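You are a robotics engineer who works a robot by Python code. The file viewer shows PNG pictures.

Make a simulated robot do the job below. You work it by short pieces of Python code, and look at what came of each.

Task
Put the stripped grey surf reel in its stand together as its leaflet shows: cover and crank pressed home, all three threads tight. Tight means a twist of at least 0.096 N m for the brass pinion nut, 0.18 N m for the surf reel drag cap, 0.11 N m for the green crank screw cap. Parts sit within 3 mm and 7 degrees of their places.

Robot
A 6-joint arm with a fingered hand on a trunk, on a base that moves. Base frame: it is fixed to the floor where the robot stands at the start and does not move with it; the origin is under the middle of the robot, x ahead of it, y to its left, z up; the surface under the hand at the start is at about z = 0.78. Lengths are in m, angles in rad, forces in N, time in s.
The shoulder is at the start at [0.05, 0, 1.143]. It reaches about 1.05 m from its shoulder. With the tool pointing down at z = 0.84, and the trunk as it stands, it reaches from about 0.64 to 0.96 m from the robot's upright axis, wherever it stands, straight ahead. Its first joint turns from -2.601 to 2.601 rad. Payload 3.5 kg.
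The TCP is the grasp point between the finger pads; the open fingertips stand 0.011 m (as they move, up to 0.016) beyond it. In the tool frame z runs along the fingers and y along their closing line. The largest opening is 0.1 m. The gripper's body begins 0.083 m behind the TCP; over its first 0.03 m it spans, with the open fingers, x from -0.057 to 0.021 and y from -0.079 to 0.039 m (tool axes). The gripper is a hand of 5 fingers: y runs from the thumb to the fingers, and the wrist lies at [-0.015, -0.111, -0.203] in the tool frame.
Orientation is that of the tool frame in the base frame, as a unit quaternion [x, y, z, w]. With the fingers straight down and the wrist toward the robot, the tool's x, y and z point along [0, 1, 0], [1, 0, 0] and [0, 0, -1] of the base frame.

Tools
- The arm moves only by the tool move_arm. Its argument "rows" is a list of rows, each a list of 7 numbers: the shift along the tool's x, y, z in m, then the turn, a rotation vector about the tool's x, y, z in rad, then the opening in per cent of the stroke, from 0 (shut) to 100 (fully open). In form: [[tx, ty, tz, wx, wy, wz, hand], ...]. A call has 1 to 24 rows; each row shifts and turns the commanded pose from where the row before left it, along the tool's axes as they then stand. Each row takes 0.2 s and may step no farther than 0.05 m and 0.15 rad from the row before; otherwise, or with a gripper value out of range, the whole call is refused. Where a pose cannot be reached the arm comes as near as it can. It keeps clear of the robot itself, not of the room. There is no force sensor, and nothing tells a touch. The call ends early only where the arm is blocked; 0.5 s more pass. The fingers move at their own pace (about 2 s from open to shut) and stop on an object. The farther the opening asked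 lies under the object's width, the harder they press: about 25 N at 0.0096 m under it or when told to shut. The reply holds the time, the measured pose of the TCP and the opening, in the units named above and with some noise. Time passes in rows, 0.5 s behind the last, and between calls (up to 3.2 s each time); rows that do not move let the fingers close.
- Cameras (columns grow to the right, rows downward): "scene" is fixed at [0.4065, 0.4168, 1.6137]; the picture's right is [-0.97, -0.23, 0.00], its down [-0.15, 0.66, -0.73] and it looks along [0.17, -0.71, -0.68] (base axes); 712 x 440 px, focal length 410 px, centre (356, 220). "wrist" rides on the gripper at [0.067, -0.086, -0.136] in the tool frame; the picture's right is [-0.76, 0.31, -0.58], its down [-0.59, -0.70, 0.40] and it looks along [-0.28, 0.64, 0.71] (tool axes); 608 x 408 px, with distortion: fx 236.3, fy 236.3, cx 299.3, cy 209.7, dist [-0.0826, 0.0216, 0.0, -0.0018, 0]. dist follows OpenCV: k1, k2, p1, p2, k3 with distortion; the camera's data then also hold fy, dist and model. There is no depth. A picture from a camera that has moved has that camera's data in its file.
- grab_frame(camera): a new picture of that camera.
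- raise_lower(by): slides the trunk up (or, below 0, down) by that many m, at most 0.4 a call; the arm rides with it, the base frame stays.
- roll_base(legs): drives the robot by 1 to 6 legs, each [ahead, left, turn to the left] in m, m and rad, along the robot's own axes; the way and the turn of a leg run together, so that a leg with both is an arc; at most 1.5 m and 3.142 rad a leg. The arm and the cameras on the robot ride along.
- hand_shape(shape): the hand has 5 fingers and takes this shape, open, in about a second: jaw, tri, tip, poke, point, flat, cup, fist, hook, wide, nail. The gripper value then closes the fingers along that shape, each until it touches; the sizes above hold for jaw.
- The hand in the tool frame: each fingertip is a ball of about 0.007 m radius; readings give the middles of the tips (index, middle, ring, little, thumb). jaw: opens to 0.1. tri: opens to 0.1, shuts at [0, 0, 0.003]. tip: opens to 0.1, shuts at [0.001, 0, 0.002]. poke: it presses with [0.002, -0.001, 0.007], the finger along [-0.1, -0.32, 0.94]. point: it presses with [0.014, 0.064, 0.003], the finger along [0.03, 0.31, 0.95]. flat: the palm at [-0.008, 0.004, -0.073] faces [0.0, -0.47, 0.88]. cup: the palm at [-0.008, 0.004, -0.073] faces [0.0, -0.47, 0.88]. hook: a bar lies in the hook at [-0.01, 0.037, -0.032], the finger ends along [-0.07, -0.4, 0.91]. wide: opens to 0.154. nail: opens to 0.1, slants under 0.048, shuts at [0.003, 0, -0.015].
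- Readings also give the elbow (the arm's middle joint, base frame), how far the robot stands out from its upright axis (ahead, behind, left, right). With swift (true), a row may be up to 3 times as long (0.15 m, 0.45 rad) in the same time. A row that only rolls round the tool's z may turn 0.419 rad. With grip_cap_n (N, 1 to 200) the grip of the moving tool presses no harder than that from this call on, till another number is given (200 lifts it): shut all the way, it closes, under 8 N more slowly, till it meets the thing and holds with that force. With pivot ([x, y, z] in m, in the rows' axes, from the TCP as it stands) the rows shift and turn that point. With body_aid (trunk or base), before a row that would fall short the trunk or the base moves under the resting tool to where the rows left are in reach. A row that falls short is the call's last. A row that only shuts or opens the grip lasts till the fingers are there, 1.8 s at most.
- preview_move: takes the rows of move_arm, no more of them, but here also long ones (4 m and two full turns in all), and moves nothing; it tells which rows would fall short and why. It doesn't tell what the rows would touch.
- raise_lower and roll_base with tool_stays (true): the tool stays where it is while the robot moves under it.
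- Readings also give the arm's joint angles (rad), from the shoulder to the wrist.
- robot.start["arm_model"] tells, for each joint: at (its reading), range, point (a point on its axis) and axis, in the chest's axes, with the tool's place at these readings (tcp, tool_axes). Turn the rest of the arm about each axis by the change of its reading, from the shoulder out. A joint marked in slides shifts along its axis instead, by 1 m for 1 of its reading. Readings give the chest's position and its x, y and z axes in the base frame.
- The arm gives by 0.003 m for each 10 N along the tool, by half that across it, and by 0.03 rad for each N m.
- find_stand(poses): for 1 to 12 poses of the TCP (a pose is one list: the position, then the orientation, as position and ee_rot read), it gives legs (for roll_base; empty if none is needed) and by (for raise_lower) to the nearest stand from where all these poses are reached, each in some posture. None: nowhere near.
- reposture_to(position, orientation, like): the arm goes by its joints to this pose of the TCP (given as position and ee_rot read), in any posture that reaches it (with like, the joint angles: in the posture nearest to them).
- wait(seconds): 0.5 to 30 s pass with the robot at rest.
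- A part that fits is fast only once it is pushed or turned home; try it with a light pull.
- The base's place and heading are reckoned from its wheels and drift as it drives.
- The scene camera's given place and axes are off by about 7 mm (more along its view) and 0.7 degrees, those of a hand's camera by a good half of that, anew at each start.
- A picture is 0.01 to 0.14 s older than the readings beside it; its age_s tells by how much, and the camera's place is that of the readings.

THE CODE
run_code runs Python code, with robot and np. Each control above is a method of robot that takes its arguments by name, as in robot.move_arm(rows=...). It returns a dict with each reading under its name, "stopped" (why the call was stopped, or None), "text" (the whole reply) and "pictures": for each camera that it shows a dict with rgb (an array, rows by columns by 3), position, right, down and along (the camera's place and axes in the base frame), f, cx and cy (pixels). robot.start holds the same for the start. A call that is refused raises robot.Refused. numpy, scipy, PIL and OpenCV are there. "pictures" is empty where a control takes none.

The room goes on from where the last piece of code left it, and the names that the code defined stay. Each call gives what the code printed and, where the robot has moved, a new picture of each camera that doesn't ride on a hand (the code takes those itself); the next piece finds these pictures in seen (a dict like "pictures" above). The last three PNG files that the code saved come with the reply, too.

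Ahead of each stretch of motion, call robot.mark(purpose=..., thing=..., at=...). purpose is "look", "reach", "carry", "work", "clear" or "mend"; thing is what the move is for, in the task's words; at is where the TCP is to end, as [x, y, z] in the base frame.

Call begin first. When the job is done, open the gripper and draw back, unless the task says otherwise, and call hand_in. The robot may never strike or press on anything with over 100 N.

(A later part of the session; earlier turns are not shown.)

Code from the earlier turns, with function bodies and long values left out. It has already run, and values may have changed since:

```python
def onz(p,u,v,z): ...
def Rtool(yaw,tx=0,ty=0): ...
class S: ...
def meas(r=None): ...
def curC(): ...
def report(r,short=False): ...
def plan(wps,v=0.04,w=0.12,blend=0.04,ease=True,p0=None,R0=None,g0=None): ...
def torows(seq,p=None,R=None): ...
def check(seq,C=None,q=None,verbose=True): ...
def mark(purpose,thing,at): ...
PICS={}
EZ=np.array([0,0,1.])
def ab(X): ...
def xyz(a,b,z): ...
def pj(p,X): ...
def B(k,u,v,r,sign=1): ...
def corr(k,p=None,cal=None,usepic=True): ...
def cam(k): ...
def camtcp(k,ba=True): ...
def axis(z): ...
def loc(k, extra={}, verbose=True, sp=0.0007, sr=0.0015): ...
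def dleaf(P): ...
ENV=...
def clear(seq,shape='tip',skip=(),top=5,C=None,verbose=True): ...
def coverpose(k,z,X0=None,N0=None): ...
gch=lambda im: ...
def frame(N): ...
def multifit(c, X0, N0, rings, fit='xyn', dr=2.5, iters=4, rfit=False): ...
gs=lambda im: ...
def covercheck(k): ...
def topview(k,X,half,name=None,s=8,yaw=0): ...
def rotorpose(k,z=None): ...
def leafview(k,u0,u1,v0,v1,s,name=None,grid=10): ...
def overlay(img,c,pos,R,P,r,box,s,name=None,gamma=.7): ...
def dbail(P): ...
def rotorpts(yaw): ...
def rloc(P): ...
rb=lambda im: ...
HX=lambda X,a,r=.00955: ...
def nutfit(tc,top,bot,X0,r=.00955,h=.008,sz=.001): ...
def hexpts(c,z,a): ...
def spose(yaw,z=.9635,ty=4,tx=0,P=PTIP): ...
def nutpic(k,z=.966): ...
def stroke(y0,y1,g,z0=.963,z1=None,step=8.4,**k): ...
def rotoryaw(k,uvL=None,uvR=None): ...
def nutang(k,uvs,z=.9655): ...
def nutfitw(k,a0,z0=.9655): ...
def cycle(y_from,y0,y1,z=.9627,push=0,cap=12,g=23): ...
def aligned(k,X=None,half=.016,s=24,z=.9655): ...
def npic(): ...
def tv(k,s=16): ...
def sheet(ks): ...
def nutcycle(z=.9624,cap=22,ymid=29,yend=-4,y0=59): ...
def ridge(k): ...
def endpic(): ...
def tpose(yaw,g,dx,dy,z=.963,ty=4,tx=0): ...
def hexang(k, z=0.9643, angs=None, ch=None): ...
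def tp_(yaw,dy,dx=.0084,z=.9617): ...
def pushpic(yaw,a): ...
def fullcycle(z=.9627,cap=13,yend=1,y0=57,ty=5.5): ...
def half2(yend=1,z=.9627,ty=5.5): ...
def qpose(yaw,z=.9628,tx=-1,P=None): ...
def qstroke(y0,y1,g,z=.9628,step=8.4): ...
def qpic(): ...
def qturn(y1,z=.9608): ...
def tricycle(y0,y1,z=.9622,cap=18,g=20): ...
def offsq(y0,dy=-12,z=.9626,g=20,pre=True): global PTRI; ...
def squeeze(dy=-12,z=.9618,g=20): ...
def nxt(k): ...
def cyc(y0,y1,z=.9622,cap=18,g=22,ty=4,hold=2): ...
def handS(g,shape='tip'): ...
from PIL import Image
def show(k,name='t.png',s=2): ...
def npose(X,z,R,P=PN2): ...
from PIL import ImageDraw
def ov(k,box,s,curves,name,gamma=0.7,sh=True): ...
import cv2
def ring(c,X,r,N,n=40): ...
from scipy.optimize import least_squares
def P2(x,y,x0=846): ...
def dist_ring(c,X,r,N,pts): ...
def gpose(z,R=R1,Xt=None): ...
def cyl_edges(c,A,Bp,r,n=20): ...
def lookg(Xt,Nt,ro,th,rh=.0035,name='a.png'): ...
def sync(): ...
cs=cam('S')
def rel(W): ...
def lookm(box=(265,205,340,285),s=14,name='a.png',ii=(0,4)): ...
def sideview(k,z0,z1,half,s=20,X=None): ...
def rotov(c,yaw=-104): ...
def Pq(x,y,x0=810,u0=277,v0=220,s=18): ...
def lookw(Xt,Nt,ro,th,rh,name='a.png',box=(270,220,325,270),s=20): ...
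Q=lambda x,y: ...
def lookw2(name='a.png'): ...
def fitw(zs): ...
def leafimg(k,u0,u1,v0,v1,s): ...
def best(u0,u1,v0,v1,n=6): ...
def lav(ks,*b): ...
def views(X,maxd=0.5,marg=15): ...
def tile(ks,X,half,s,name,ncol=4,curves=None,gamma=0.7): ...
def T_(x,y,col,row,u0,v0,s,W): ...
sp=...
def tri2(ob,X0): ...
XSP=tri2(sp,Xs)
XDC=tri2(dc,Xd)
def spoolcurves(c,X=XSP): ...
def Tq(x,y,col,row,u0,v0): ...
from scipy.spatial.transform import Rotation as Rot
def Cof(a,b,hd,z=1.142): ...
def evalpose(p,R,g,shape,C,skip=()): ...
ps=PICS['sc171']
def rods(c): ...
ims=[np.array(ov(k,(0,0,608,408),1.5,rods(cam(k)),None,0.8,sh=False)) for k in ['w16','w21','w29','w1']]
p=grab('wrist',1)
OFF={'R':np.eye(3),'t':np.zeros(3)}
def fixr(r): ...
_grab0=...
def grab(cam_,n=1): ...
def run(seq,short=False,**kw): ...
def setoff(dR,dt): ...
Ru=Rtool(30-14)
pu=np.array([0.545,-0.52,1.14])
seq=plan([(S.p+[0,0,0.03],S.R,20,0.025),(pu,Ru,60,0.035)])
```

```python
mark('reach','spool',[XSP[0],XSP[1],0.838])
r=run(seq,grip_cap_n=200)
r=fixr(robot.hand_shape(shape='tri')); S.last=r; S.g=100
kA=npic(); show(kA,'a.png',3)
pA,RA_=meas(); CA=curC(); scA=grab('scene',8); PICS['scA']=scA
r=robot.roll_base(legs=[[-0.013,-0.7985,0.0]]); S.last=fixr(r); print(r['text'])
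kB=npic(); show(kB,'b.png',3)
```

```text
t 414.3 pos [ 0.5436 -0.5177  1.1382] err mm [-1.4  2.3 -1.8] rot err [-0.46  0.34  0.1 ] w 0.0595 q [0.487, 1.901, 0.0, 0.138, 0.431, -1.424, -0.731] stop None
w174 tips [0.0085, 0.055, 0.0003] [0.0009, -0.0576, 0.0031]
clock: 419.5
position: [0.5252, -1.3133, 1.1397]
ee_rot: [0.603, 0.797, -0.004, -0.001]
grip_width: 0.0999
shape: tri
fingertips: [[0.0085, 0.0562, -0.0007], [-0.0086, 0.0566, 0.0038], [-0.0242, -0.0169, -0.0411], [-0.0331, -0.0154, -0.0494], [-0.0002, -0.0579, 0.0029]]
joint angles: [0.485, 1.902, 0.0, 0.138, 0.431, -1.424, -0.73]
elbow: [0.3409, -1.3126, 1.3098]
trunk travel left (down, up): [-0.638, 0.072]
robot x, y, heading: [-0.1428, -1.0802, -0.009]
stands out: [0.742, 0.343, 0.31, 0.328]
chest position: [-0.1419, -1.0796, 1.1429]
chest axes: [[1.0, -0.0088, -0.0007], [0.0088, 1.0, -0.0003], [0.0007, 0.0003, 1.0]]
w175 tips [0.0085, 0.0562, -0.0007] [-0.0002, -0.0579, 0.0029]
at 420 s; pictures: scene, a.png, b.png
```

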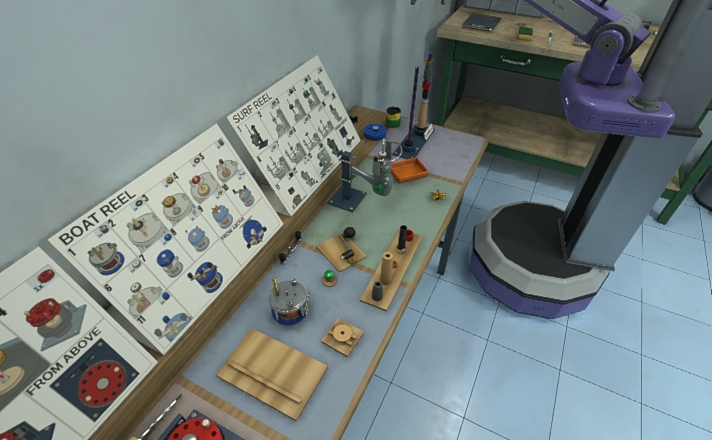

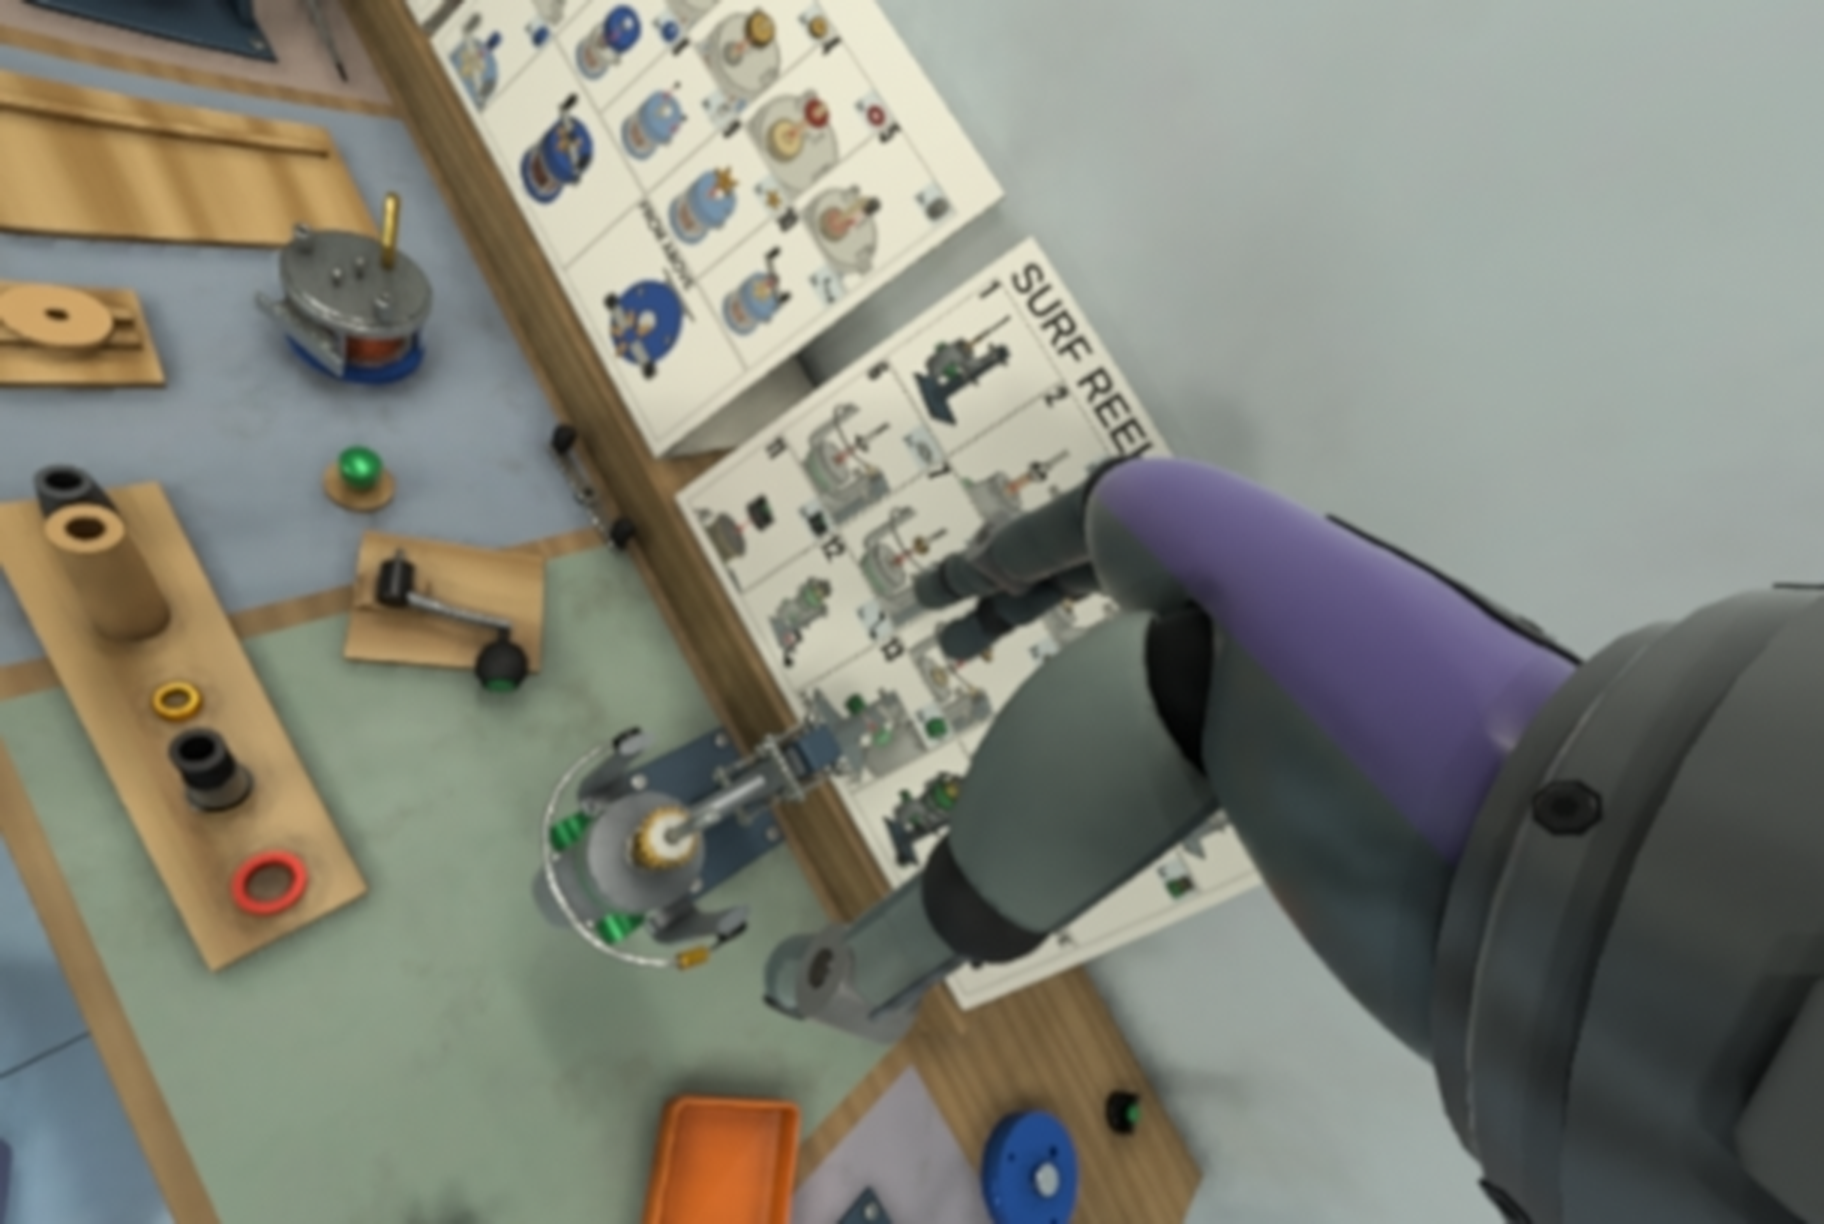

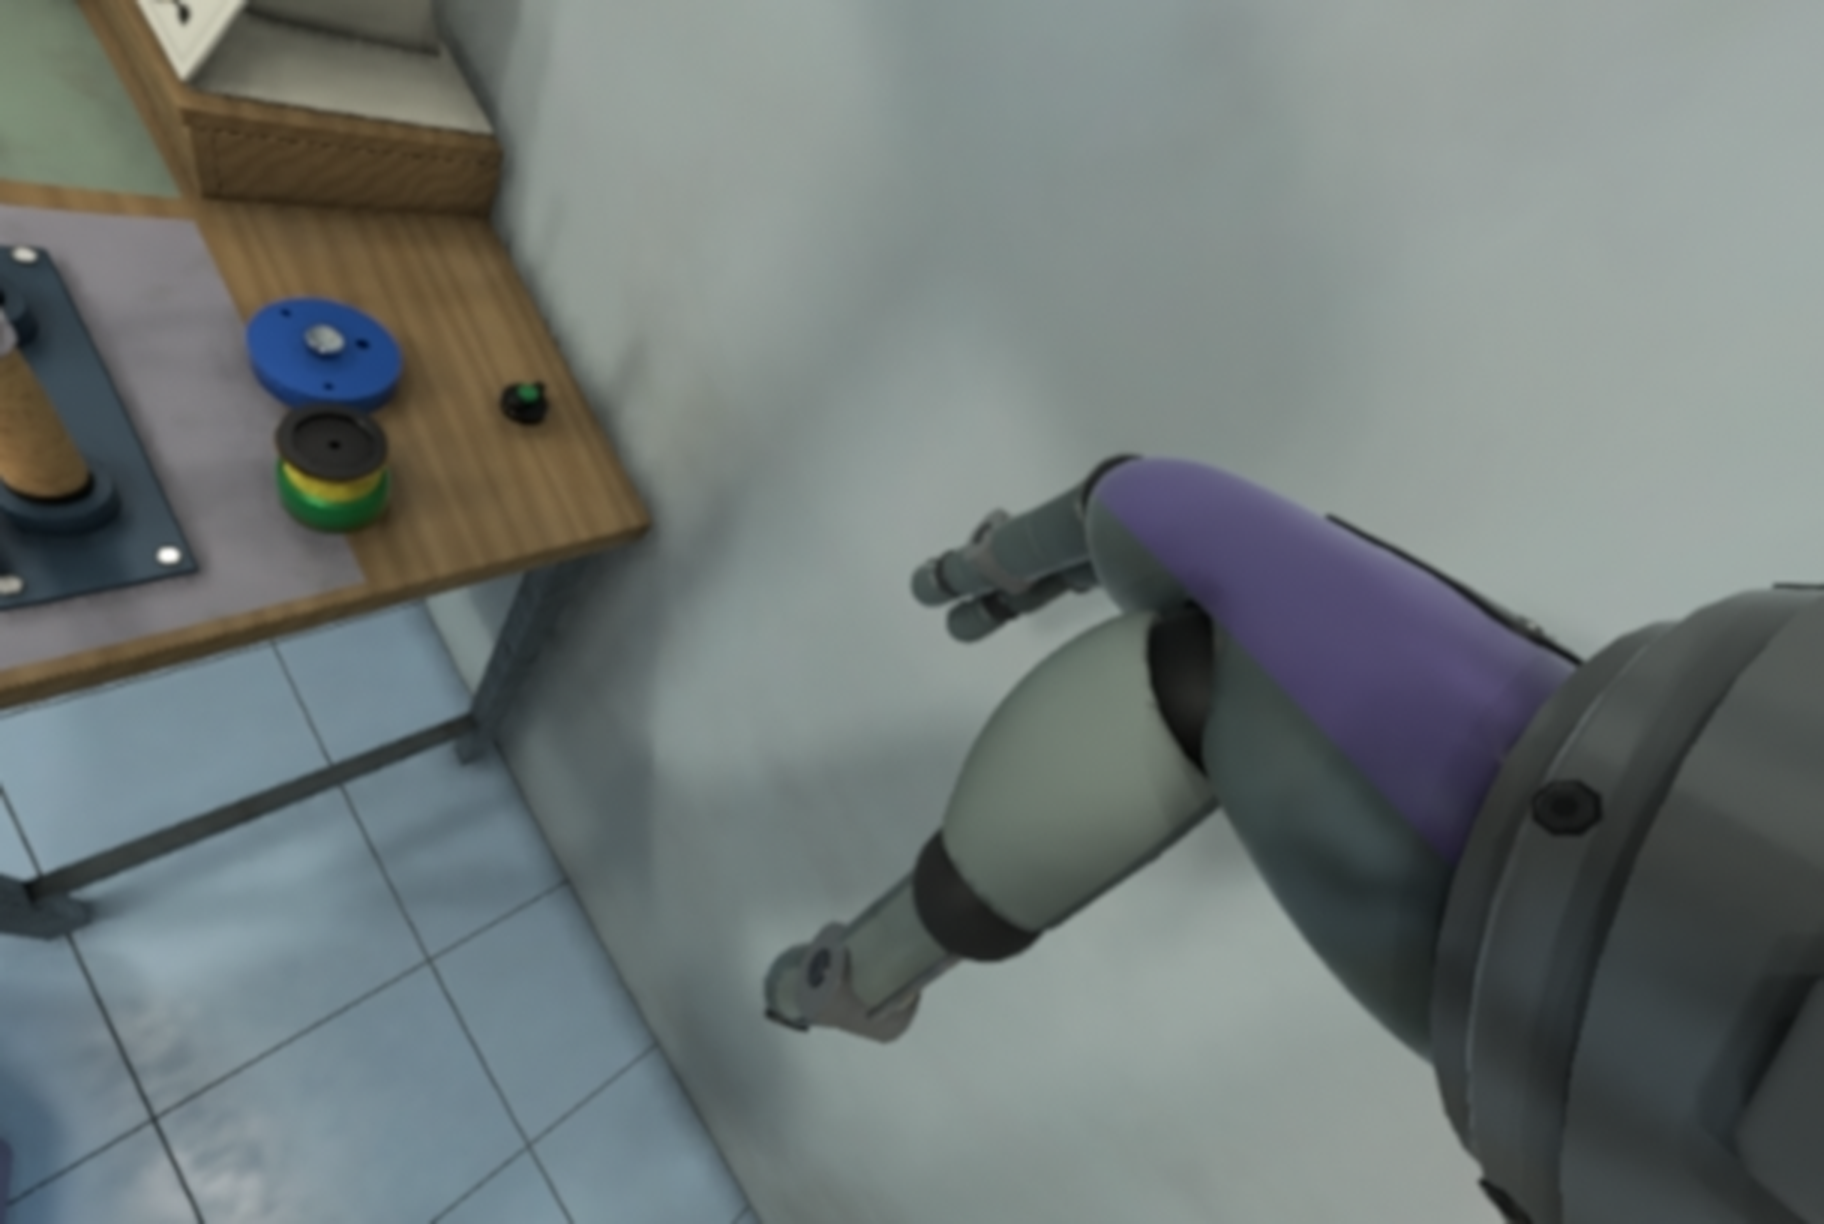

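```python
def Rzm(a): return Rot.from_euler('z',a).as_matrix()
def rebase(b0,b1):
    "carry the commanded pose along with a base move (odometry poses b0 -> b1)"
    R,t=OFF['R'],OFF['t']
    po=R.T@(S.p-t); Ro=R.T@S.R
    Q=Rzm(b1[2]-b0[2])
    po=Q@(po-np.array([b0[0],b0[1],0]))+np.array([b1[0],b1[1],0]); Ro=Q@Ro
    S.p=R@po+t; S.R=R@Ro
rebase(PICS[kA]['base'],PICS[kB]['base']); print(S.p,meas()[0])
loc(kA)
c=cam(kB); print(pj(c,XSP),pj(c,XDC))
hs=B(kB,334/3-.33,444/3-.33,2.2,-1); hd=(528/3-.33,393/3-.33); print(hs,hd)
def reg(k,obs,prior=(0.02,0.02)):
    c=cam(k); o=np.array([*PICS[k]['base'][:2],0])
    def cc(x):
        Q=Rzm(x[2]); d=dict(c); d['position']=Q@(c['position']-o)+o+[x[0],x[1],0]
        for a in ('right','down','along'): d[a]=Q@c[a]
        return d
    f=lambda x: np.r_[np.concatenate([pj(cc(x),X)[0]-np.array(uv) for X,uv in obs])/0.5,x[:2]/prior[0],x[2]/prior[1]]
    s=least_squares(f,np.zeros(3),x_scale=1e-3); print('reg',np.round(s.x,4),'res',np.round(s.fun[:-3]*0.5,2))
    Q=Rzm(s.x[2]); return Q,o+[s.x[0],s.x[1],0]-Q@o
dR,dt=reg(kB,[(XSP,hs),(XDC,hd)],(0.02,0.01))
print('shift at spool',dR@XSP+dt-XSP)
```

```text
[ 0.5246 -1.3144  1.14  ] [ 0.5252 -1.3133  1.1397]
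loc w174 27 rms 0.11 [-0.24 -1.39 -0.52] [ 0.22 -0.14  0.19] {}
[[110.5599 148.0789]] [[175.9354 131.0554]]
[111.0677 147.8515] (175.67, 130.67)
reg [-0.001   0.0029 -0.0043] res [-0.18 -0.02  0.26 -0.  ]
shift at spool [-0.0007 -0.0002  0.    ]
at 420 s; pictures: none, as the robot has not moved
```

```python
setoff(dR,dt)
Rs=Rtool(65-14)
ps_=np.array([XSP[0],XSP[1],0.8385])
wps=[(ps_+[0.0,-0.06,0.13],Rs,78,0.045),(ps_+[0,0,0.06],Rs,76,0.03),(ps_+[0,0,0.025],Rs,76,0.015)]
seq=plan(wps); print(len(seq)); check(seq); clear(seq,'tri')
print(robot.preview_move(rows=torows(seq))['text'][:300])
```

```text
14
n 14 max ik err 0.0 qmin [ 0.04  1.45  0.    0.12  0.45 -1.41 -1.11] qmax [ 0.46  1.88  0.    0.15  0.58 -1.1  -0.76] max dq 0.05
  clear: blue 38(index@13), rodB 43(camera@12), table 74(middle@13), rodA 140(index@13), wall 148(palm@6)
every row is in reach
fingertips at the last pose, as now bent (base frame): [[0.613, -0.962, 0.86], [0.628, -0.973, 0.856], [0.594, -1.04, 0.902], [0.602, -1.044, 0.91], [0.549, -1.057, 0.858]]
at 420 s; pictures: scene
```

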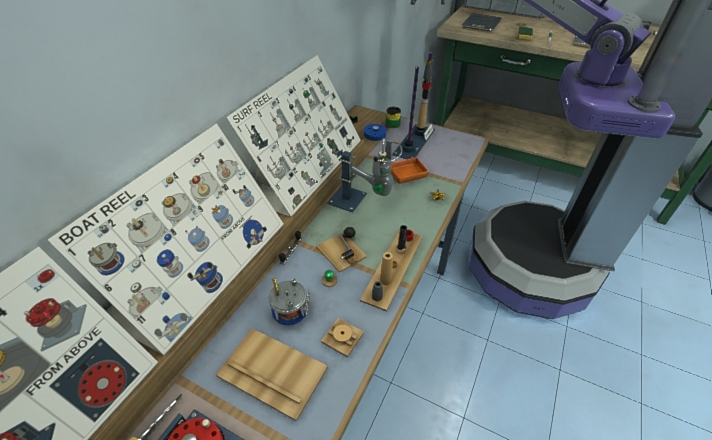

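```python
r=run(seq)
k=npic(); c=cam(k)
ov(k,(0,0,608,408),3,spoolcurves(c)+[[pj(c,XDC)[0]]],'a.png',0.8,sh=False)
```

```text
t 422.7 pos [ 0.5847 -1.0099  0.8591] err mm [-2.4  1.3 -4.4] rot err [-0.32  0.48  0.11] w 0.0743 q [0.033, 1.445, 0.0, 0.147, 0.565, -1.105, -1.11] stop None
w176 tips [0.0089, 0.0451, 0.0028] [0.0, -0.0461, 0.0028]
at 423 s; pictures: scene, a.png
```

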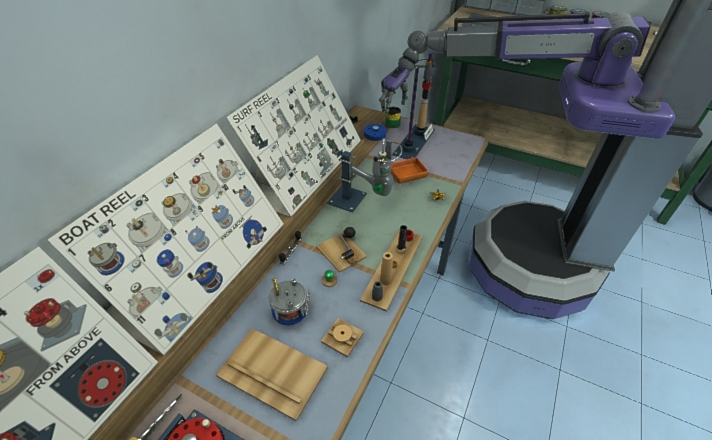

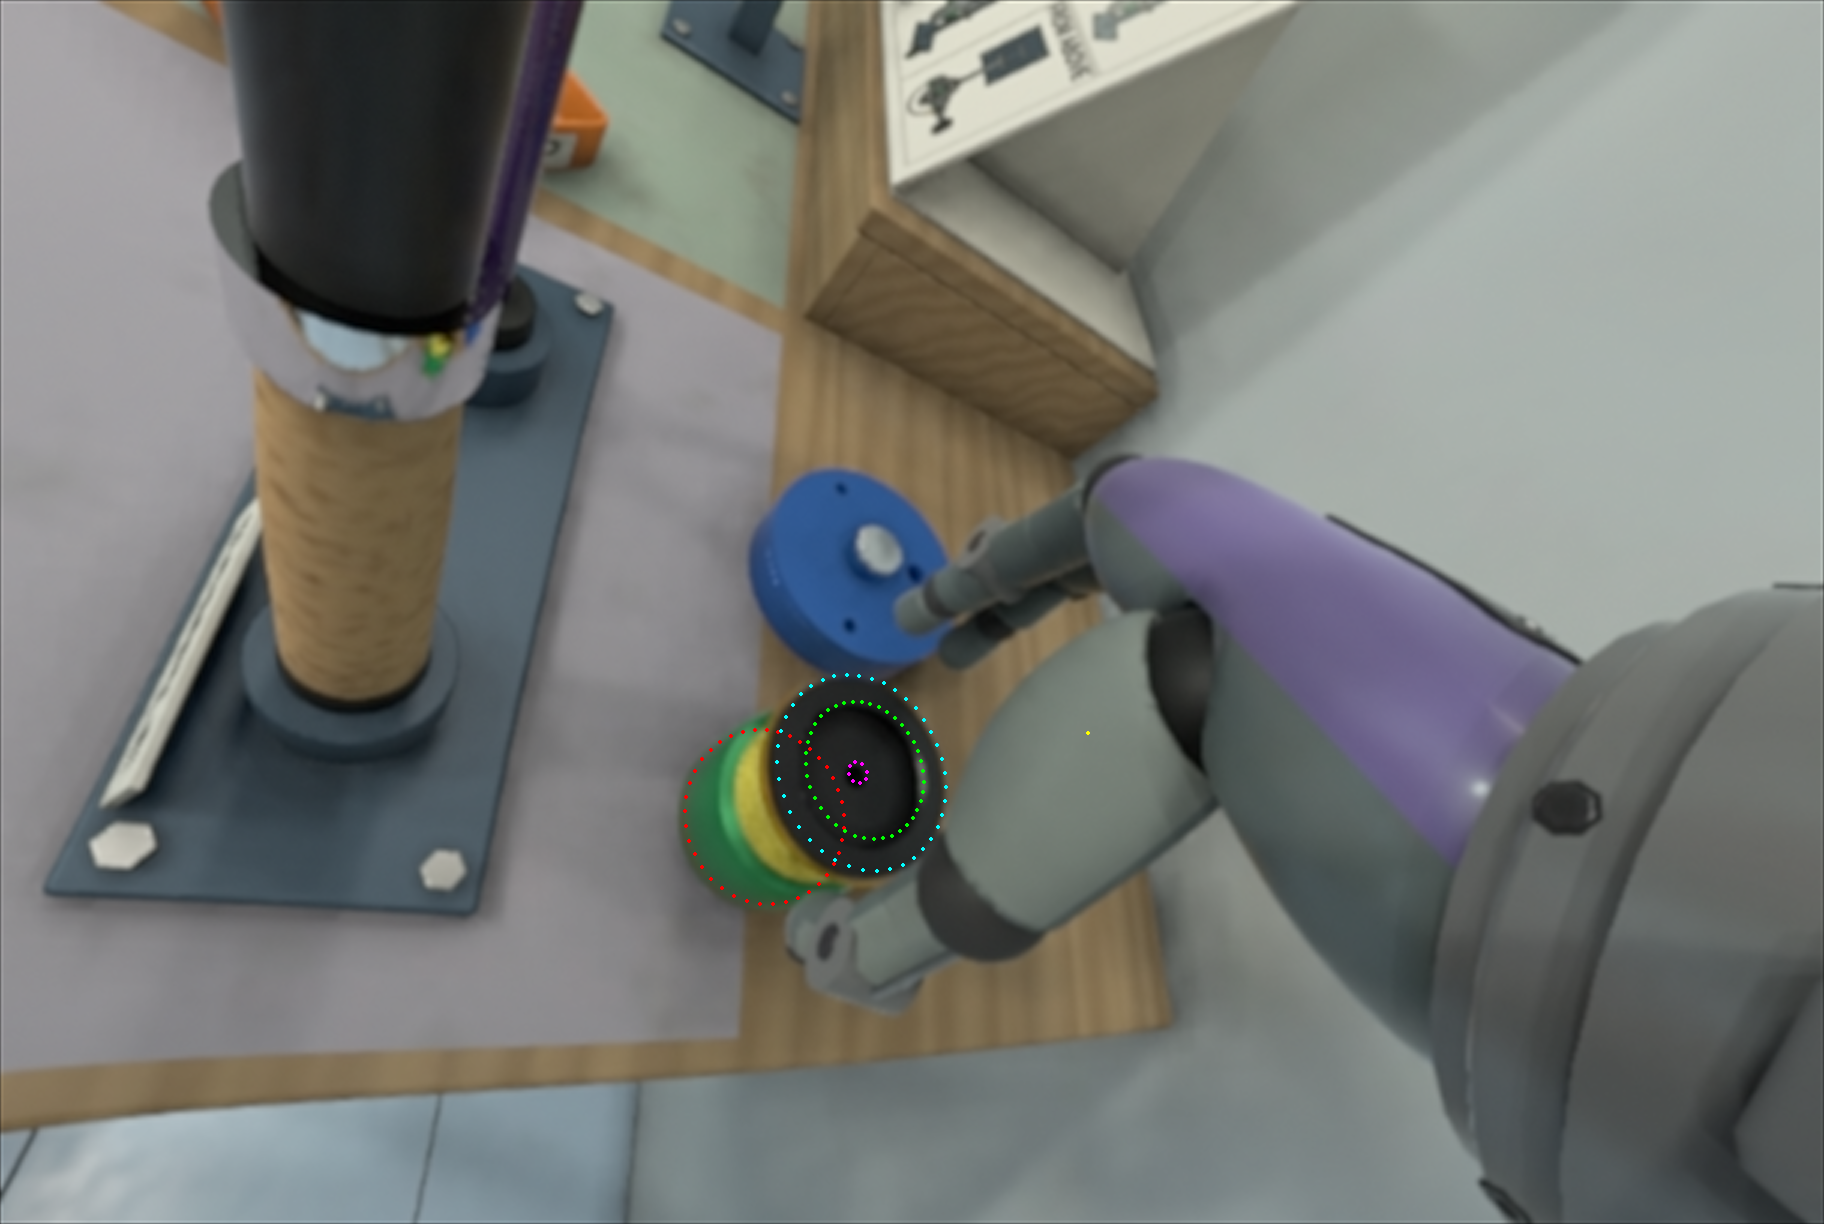

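```python
PICS[k]['rgb']=grab('wrist',24)['rgb']
I1=ov(k,(220,215,325,315),9,[],None,0.5); I2=ov(k,(220,215,325,315),9,spoolcurves(c),None,0.5)
Image.fromarray(np.hstack([np.array(I1),np.array(I2)])).save('a.png')
ims=[]
for kk in ['w30','w22','w16']:
    ims.append(sideview(kk,0.765,0.86,0.036,9,X=XSP))
I=Image.fromarray((np.clip(np.hstack(ims)/255,0,1)**0.7*255).astype(np.uint8)); d=ImageDraw.Draw(I)
for z in np.arange(0.77,0.86,0.01):
    y=(0.86-z)*1000*9; d.line([0,y,2000,y],fill='red',width=1); d.text((2,y),'%.3f'%z)
I.save('b.png')
```

```text
at 423 s; pictures: a.png, b.png
```

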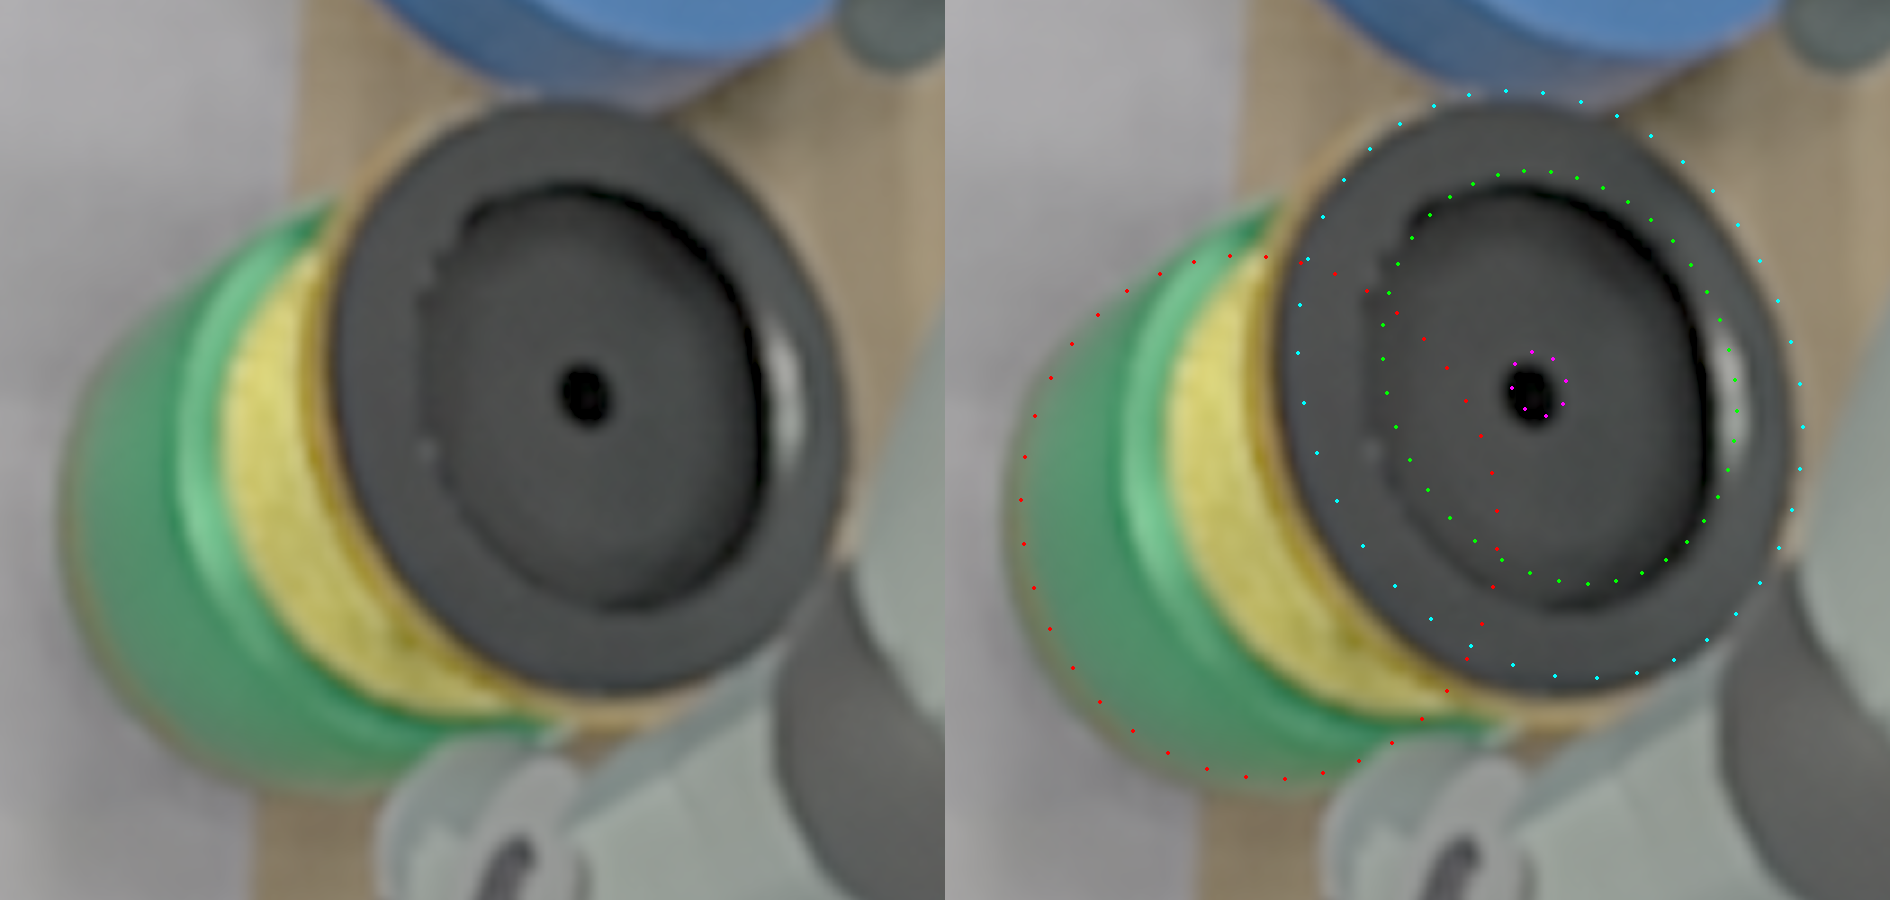

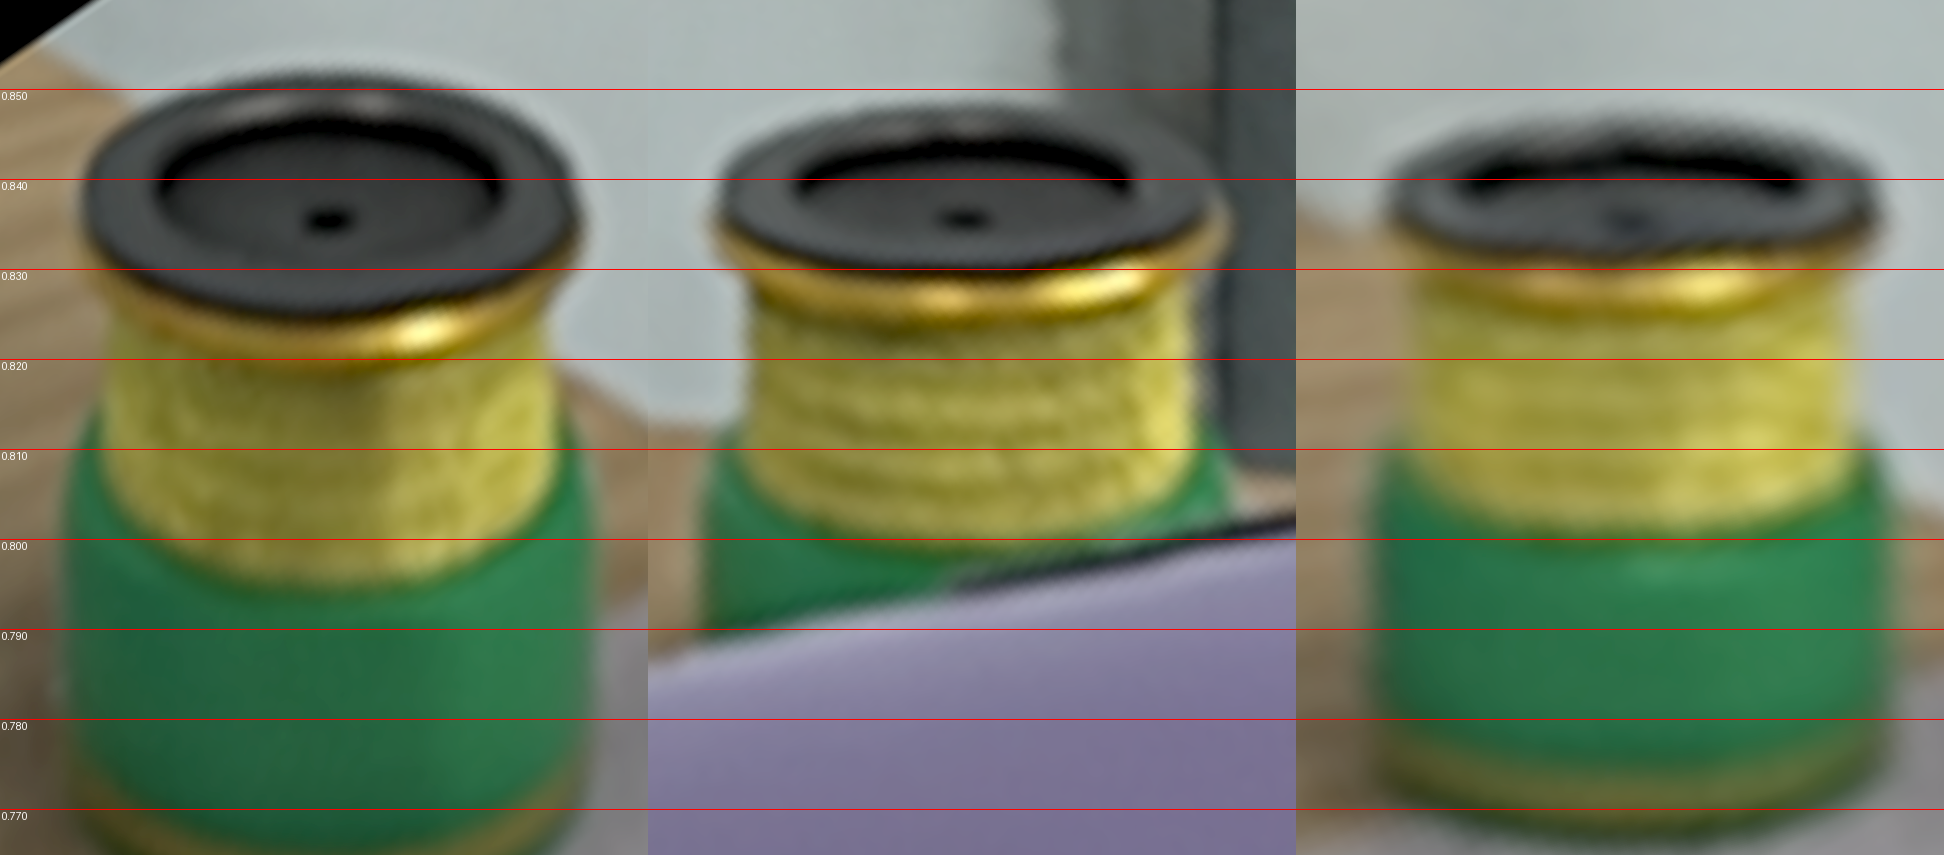

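```python
def edgepts(im,c,X,N,r,sign,ang,n=60,dr=2.5,sig=0.7):
    "edge points of a circle; ang (deg) is measured in the picture about the circle's centre (0 right, 90 down)"
    g=cv2.GaussianBlur(im.astype(np.float32),(0,0),sig)
    rg=ring(c,X,r,N,n); ctr=rg.mean(0); tg=np.roll(rg,-1,0)-np.roll(rg,1,0); nr=np.c_[tg[:,1],-tg[:,0]]; nr/=np.linalg.norm(nr,axis=1)[:,None]
    nr*=np.sign(np.sum(nr*(rg-ctr),1))[:,None]
    a=np.degrees(np.arctan2(*(rg-ctr)[:,::-1].T))%360; out=[]
    t=np.linspace(-dr,dr,41)
    for p,nn,aa in zip(rg,nr,a):
        if not any((aa-lo)%360<=(hi-lo) for lo,hi in ang): continue
        q=(p+t[:,None]*nn).astype(np.float32)
        v=cv2.remap(g,q[None,:,0],q[None,:,1],cv2.INTER_CUBIC)[0].astype(float)
        v=np.convolve(v,np.ones(5)/5,'same'); d=np.gradient(v)*sign; d[:3]=d[-3:]=-1e9; j=np.argmax(d)
        if 3<j<37 and d[j]>0.05:
            den=d[j-1]-2*d[j]+d[j+1]; o=0.5*(d[j-1]-d[j+1])/den if den<0 else 0
            out.append(p+(t[j]+o*(t[1]-t[0]))*nn)
    return np.array(out).reshape(-1,2)
def cdist(c,X,N,r,pts):
    "approx signed pixel distance of pts from the projected circle"
    if len(pts)==0: return np.zeros(0)
    rg=ring(c,X,r,N,180); ctr=rg.mean(0)
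    j=np.argmin(((pts[:,None]-rg[None])**2).sum(2),1)
    tg=rg[(j+1)%180]-rg[j-1]; nr=np.c_[tg[:,1],-tg[:,0]]; nr/=np.linalg.norm(nr,axis=1)[:,None]; nr*=np.sign(np.sum(nr*(rg[j]-ctr),1))[:,None]
    return np.sum((pts-rg[j])*nr,1)
def chan(k,n):
    im=PICS[k]['rgb'] if isinstance(k,str) else k
    im=np.clip(im,0,255).astype(np.float32)
    return {'gs':im.mean(2),'r':im[...,0],'gr':im[...,1]-im[...,0],'g':im[...,1],'b':im[...,2],'gb':im[...,1]-im[...,2]}[n]
hs=B(k,285,258.5,4,-1); print(hs)
tp,Rt=camtcp(k); X=onz(c,*hs,0.8353); print(X,'tool',Rt.T@(X-tp),'tcp',tp)
XS1=tri2({'w176':hs,'w175':B('w175',111,147.8,2.2,-1),'w29':sp['w29'],'w22':sp['w22'],'w30':sp['w30'],'w16':sp['w16']},XSP)
# ring radii and heights seen from here, for a vertical spool through the hole
RINGS={'fl':[.0273,0.0028,'r',1,[(0,360)]],'yg':[.025,-.0273,'r',-1,[(95,215)]],'sk':[.0293,-.0553,'b',1,[(120,215)]]}
cur=[]
for nm,(r_,dz,ch,sg,ang) in RINGS.items():
    if nm=='fl': ang=[(70,255),(290,385)]; RINGS[nm][4]=ang
    for it in range(2):
        pts=edgepts(chan(k,ch),c,X+dz*EZ,EZ,r_,sg,ang)
        s=least_squares(lambda x: cdist(c,X+x[1]*1e-3*EZ,EZ,x[0]*1e-3,pts),[r_*1e3,dz*1e3],loss='soft_l1',f_scale=0.3); r_,dz=s.x*1e-3
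    print(nm,len(pts),np.round(s.x,2),'rms',np.sqrt(np.mean(s.fun**2)).round(2)); RINGS[nm][:2]=[r_,dz]; cur+=[pts]
ov(k,(220,215,325,315),9,cur,'a.png',0.5)
```

```text
[284.5496 258.4809]
[ 0.5858 -1.0122  0.8353] tool [-0.0018  0.0008  0.0235] tcp [ 0.5841 -1.0115  0.8588]
[ 0.5872 -1.0119  0.8349] ab [ 0.8146 -0.8398  0.8349] {'w176': array([ 1.1, -0.4]), 'w175': array([-0.2,  0.6]), 'w29': array([0.8, 0.1]), 'w22': array([0.2, 0.7]), 'w30': array([-0.4,  0.2]), 'w16': array([-0.2,  0.1])}
fl 46 [28.11  3.74] rms 0.59
yg 18 [ 25.83 -22.17] rms 0.3
sk 14 [ 29.85 -56.26] rms 0.32
at 423 s; pictures: a.png
```

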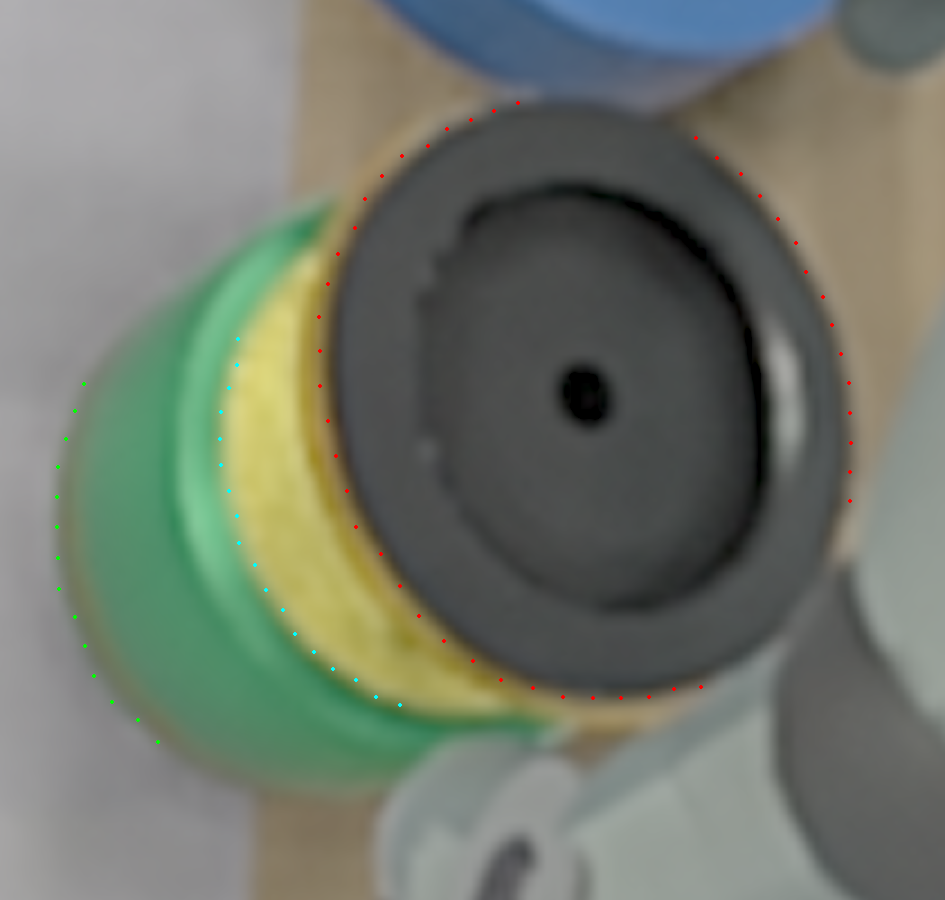

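```python
XSP=(X+XS1)/2; print(XSP)
p1=np.array([XSP[0],XSP[1],0.8380])+[0.001,-0.0003,0]
seq=[(S.p+(p1-S.p)*t,Rs,g) for t,g in ((0.3,72),(0.6,68),(0.85,68),(1.0,68))]
r=run(seq)
k=npic(); c=cam(k); uv=pj(c,XSP)[0]; hs=B(k,*uv,4,-1); tp,Rt=camtcp(k); X=onz(c,*hs,0.835); print(hs,X,'tool',Rt.T@(X-tp),'tcp',tp)
ov(k,(220,190,340,310),8,[[hs]],'a.png',0.5)
```

```text
[ 0.5865 -1.012   0.8351]
t 424.0 pos [ 0.5854 -1.0136  0.8352] err mm [-2.1 -1.3 -2.8] rot err [-0.32  0.48  0.11] w 0.0678 q [0.037, 1.407, 0.0, 0.15, 0.578, -1.073, -1.138] stop None
w177 tips [0.0089, 0.0408, 0.004] [-0.0002, -0.0413, 0.0033]
[300.5207 247.5732] [ 0.5866 -1.0125  0.835 ] tool [ 0.0004  0.0016 -0.0016] tcp [ 0.5859 -1.014   0.8334]
at 424 s; pictures: scene, a.png
```

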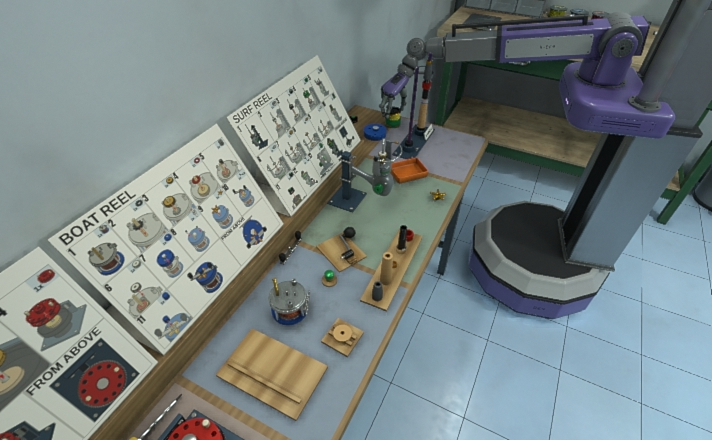

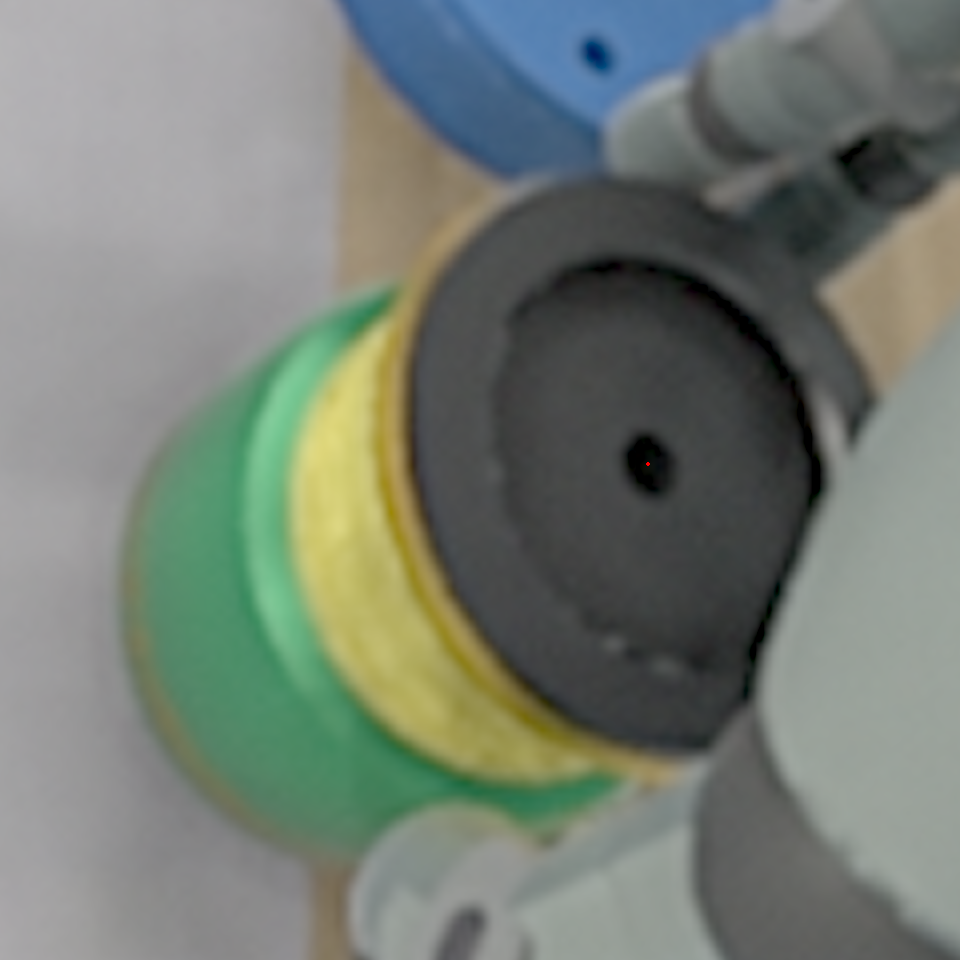

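```python
kpre=k; Xpre=Rt.T@(X-tp); Npre=Rt.T@EZ
p1=S.p+Rs@np.array([0.0003,0.0014,0])+[0,0,0.002]
r=run([(p1,Rs,68),(p1,Rs,68),(p1,Rs,40),(p1,Rs,40)],grip_cap_n=15)
k=npic(); c=cam(k); uv=pj(c,XSP)[0]; hs=B(k,*uv,4,-1); tp,Rt=camtcp(k); X=onz(c,*hs,0.835); print(hs,X,'tool',Rt.T@(X-tp),'tcp',tp); print(S.last['fingertips'])
ov(k,(220,190,340,310),8,[[hs]],'a.png',0.5)
```

```text
t 426.2 pos [ 0.5853 -1.0114  0.836 ] err mm [-2.9 -0.4 -4. ] rot err [-0.32  0.48  0.11] w 0.0444 q [0.033, 1.408, 0.0, 0.15, 0.578, -1.073, -1.133] stop None
w178 tips [0.0092, 0.0287, 0.0037] [-0.0002, -0.0317, 0.0035]
[300.5683 250.4242] [ 0.5857 -1.0115  0.835 ] tool [-0.0011  0.0003 -0.0004] tcp [ 0.5846 -1.0111  0.8346]
[[0.0092, 0.0287, 0.0037], [-0.0094, 0.0255, 0.003], [-0.0235, -0.0199, -0.0494], [-0.0323, -0.0178, -0.0598], [-0.0002, -0.0317, 0.0035]]
at 426 s; pictures: scene, a.png
```

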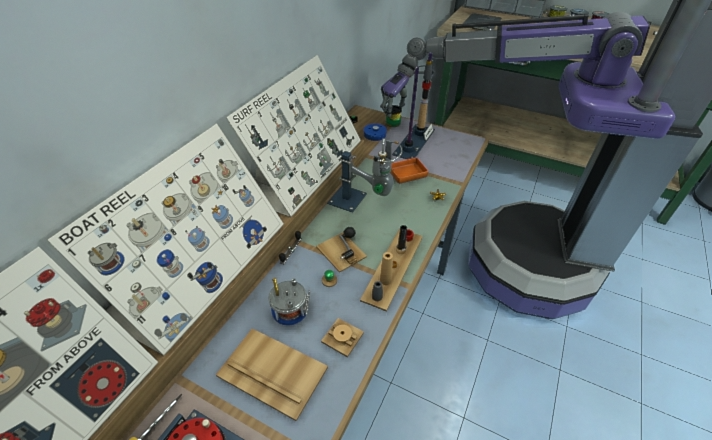

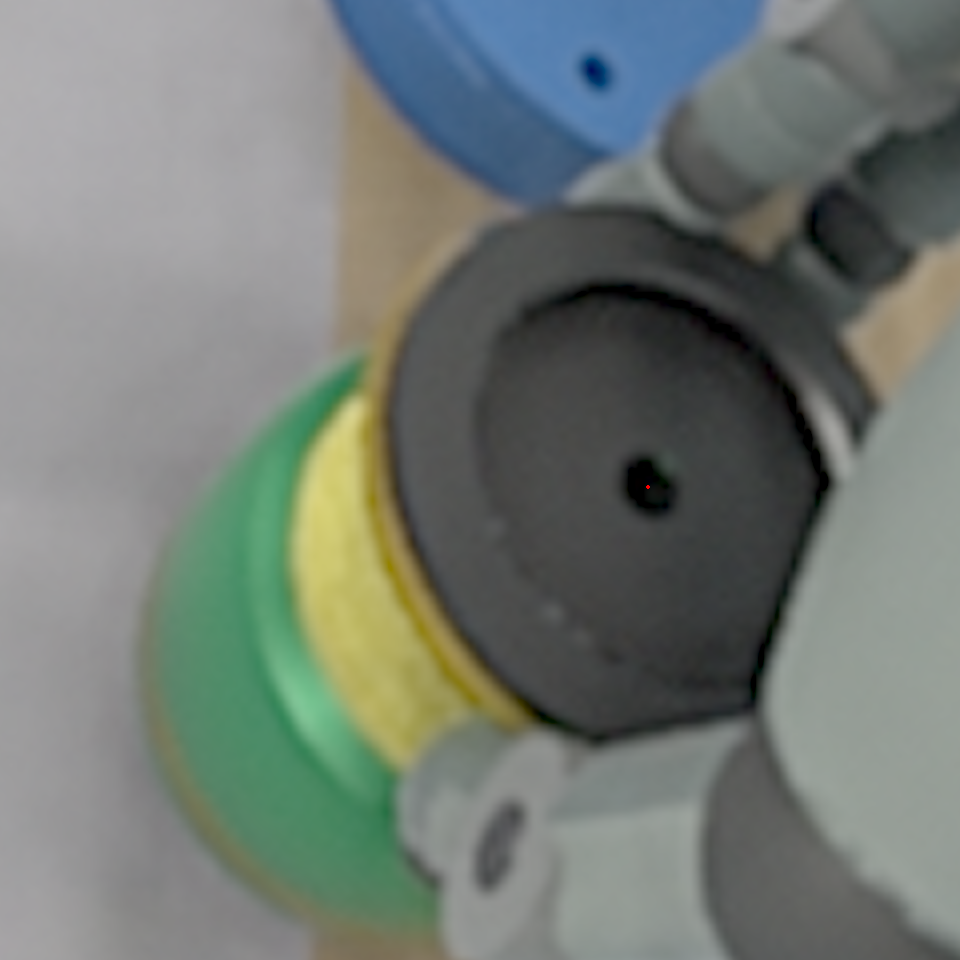

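```python
mark('carry','spool',axis(1.015))
p0=S.p.copy()
r=run([(p0+[0,0,dz],Rs,40) for dz in (0.005,0.013,0.023,0.032)],grip_cap_n=15)
k=npic(); PICS[k]['rgb']=grab('wrist',16)['rgb']; print(S.last['fingertips'])
ov(k,(220,190,340,320),8,[],'a.png',0.5)
```

```text
t 427.4 pos [ 0.5838 -1.0118  0.8662] err mm [-4.4 -0.8 -5.8] rot err [-0.32  0.48  0.11] w 0.0446 q [0.033, 1.457, 0.0, 0.145, 0.562, -1.115, -1.103] stop None
w179 tips [0.0092, 0.0287, 0.0037] [0.0007, -0.033, 0.0029]
[[0.0092, 0.0287, 0.0037], [-0.0087, 0.027, 0.004], [-0.0222, -0.019, -0.0548], [-0.0316, -0.016, -0.0628], [0.0007, -0.033, 0.0029]]
at 427 s; pictures: scene, a.png
```

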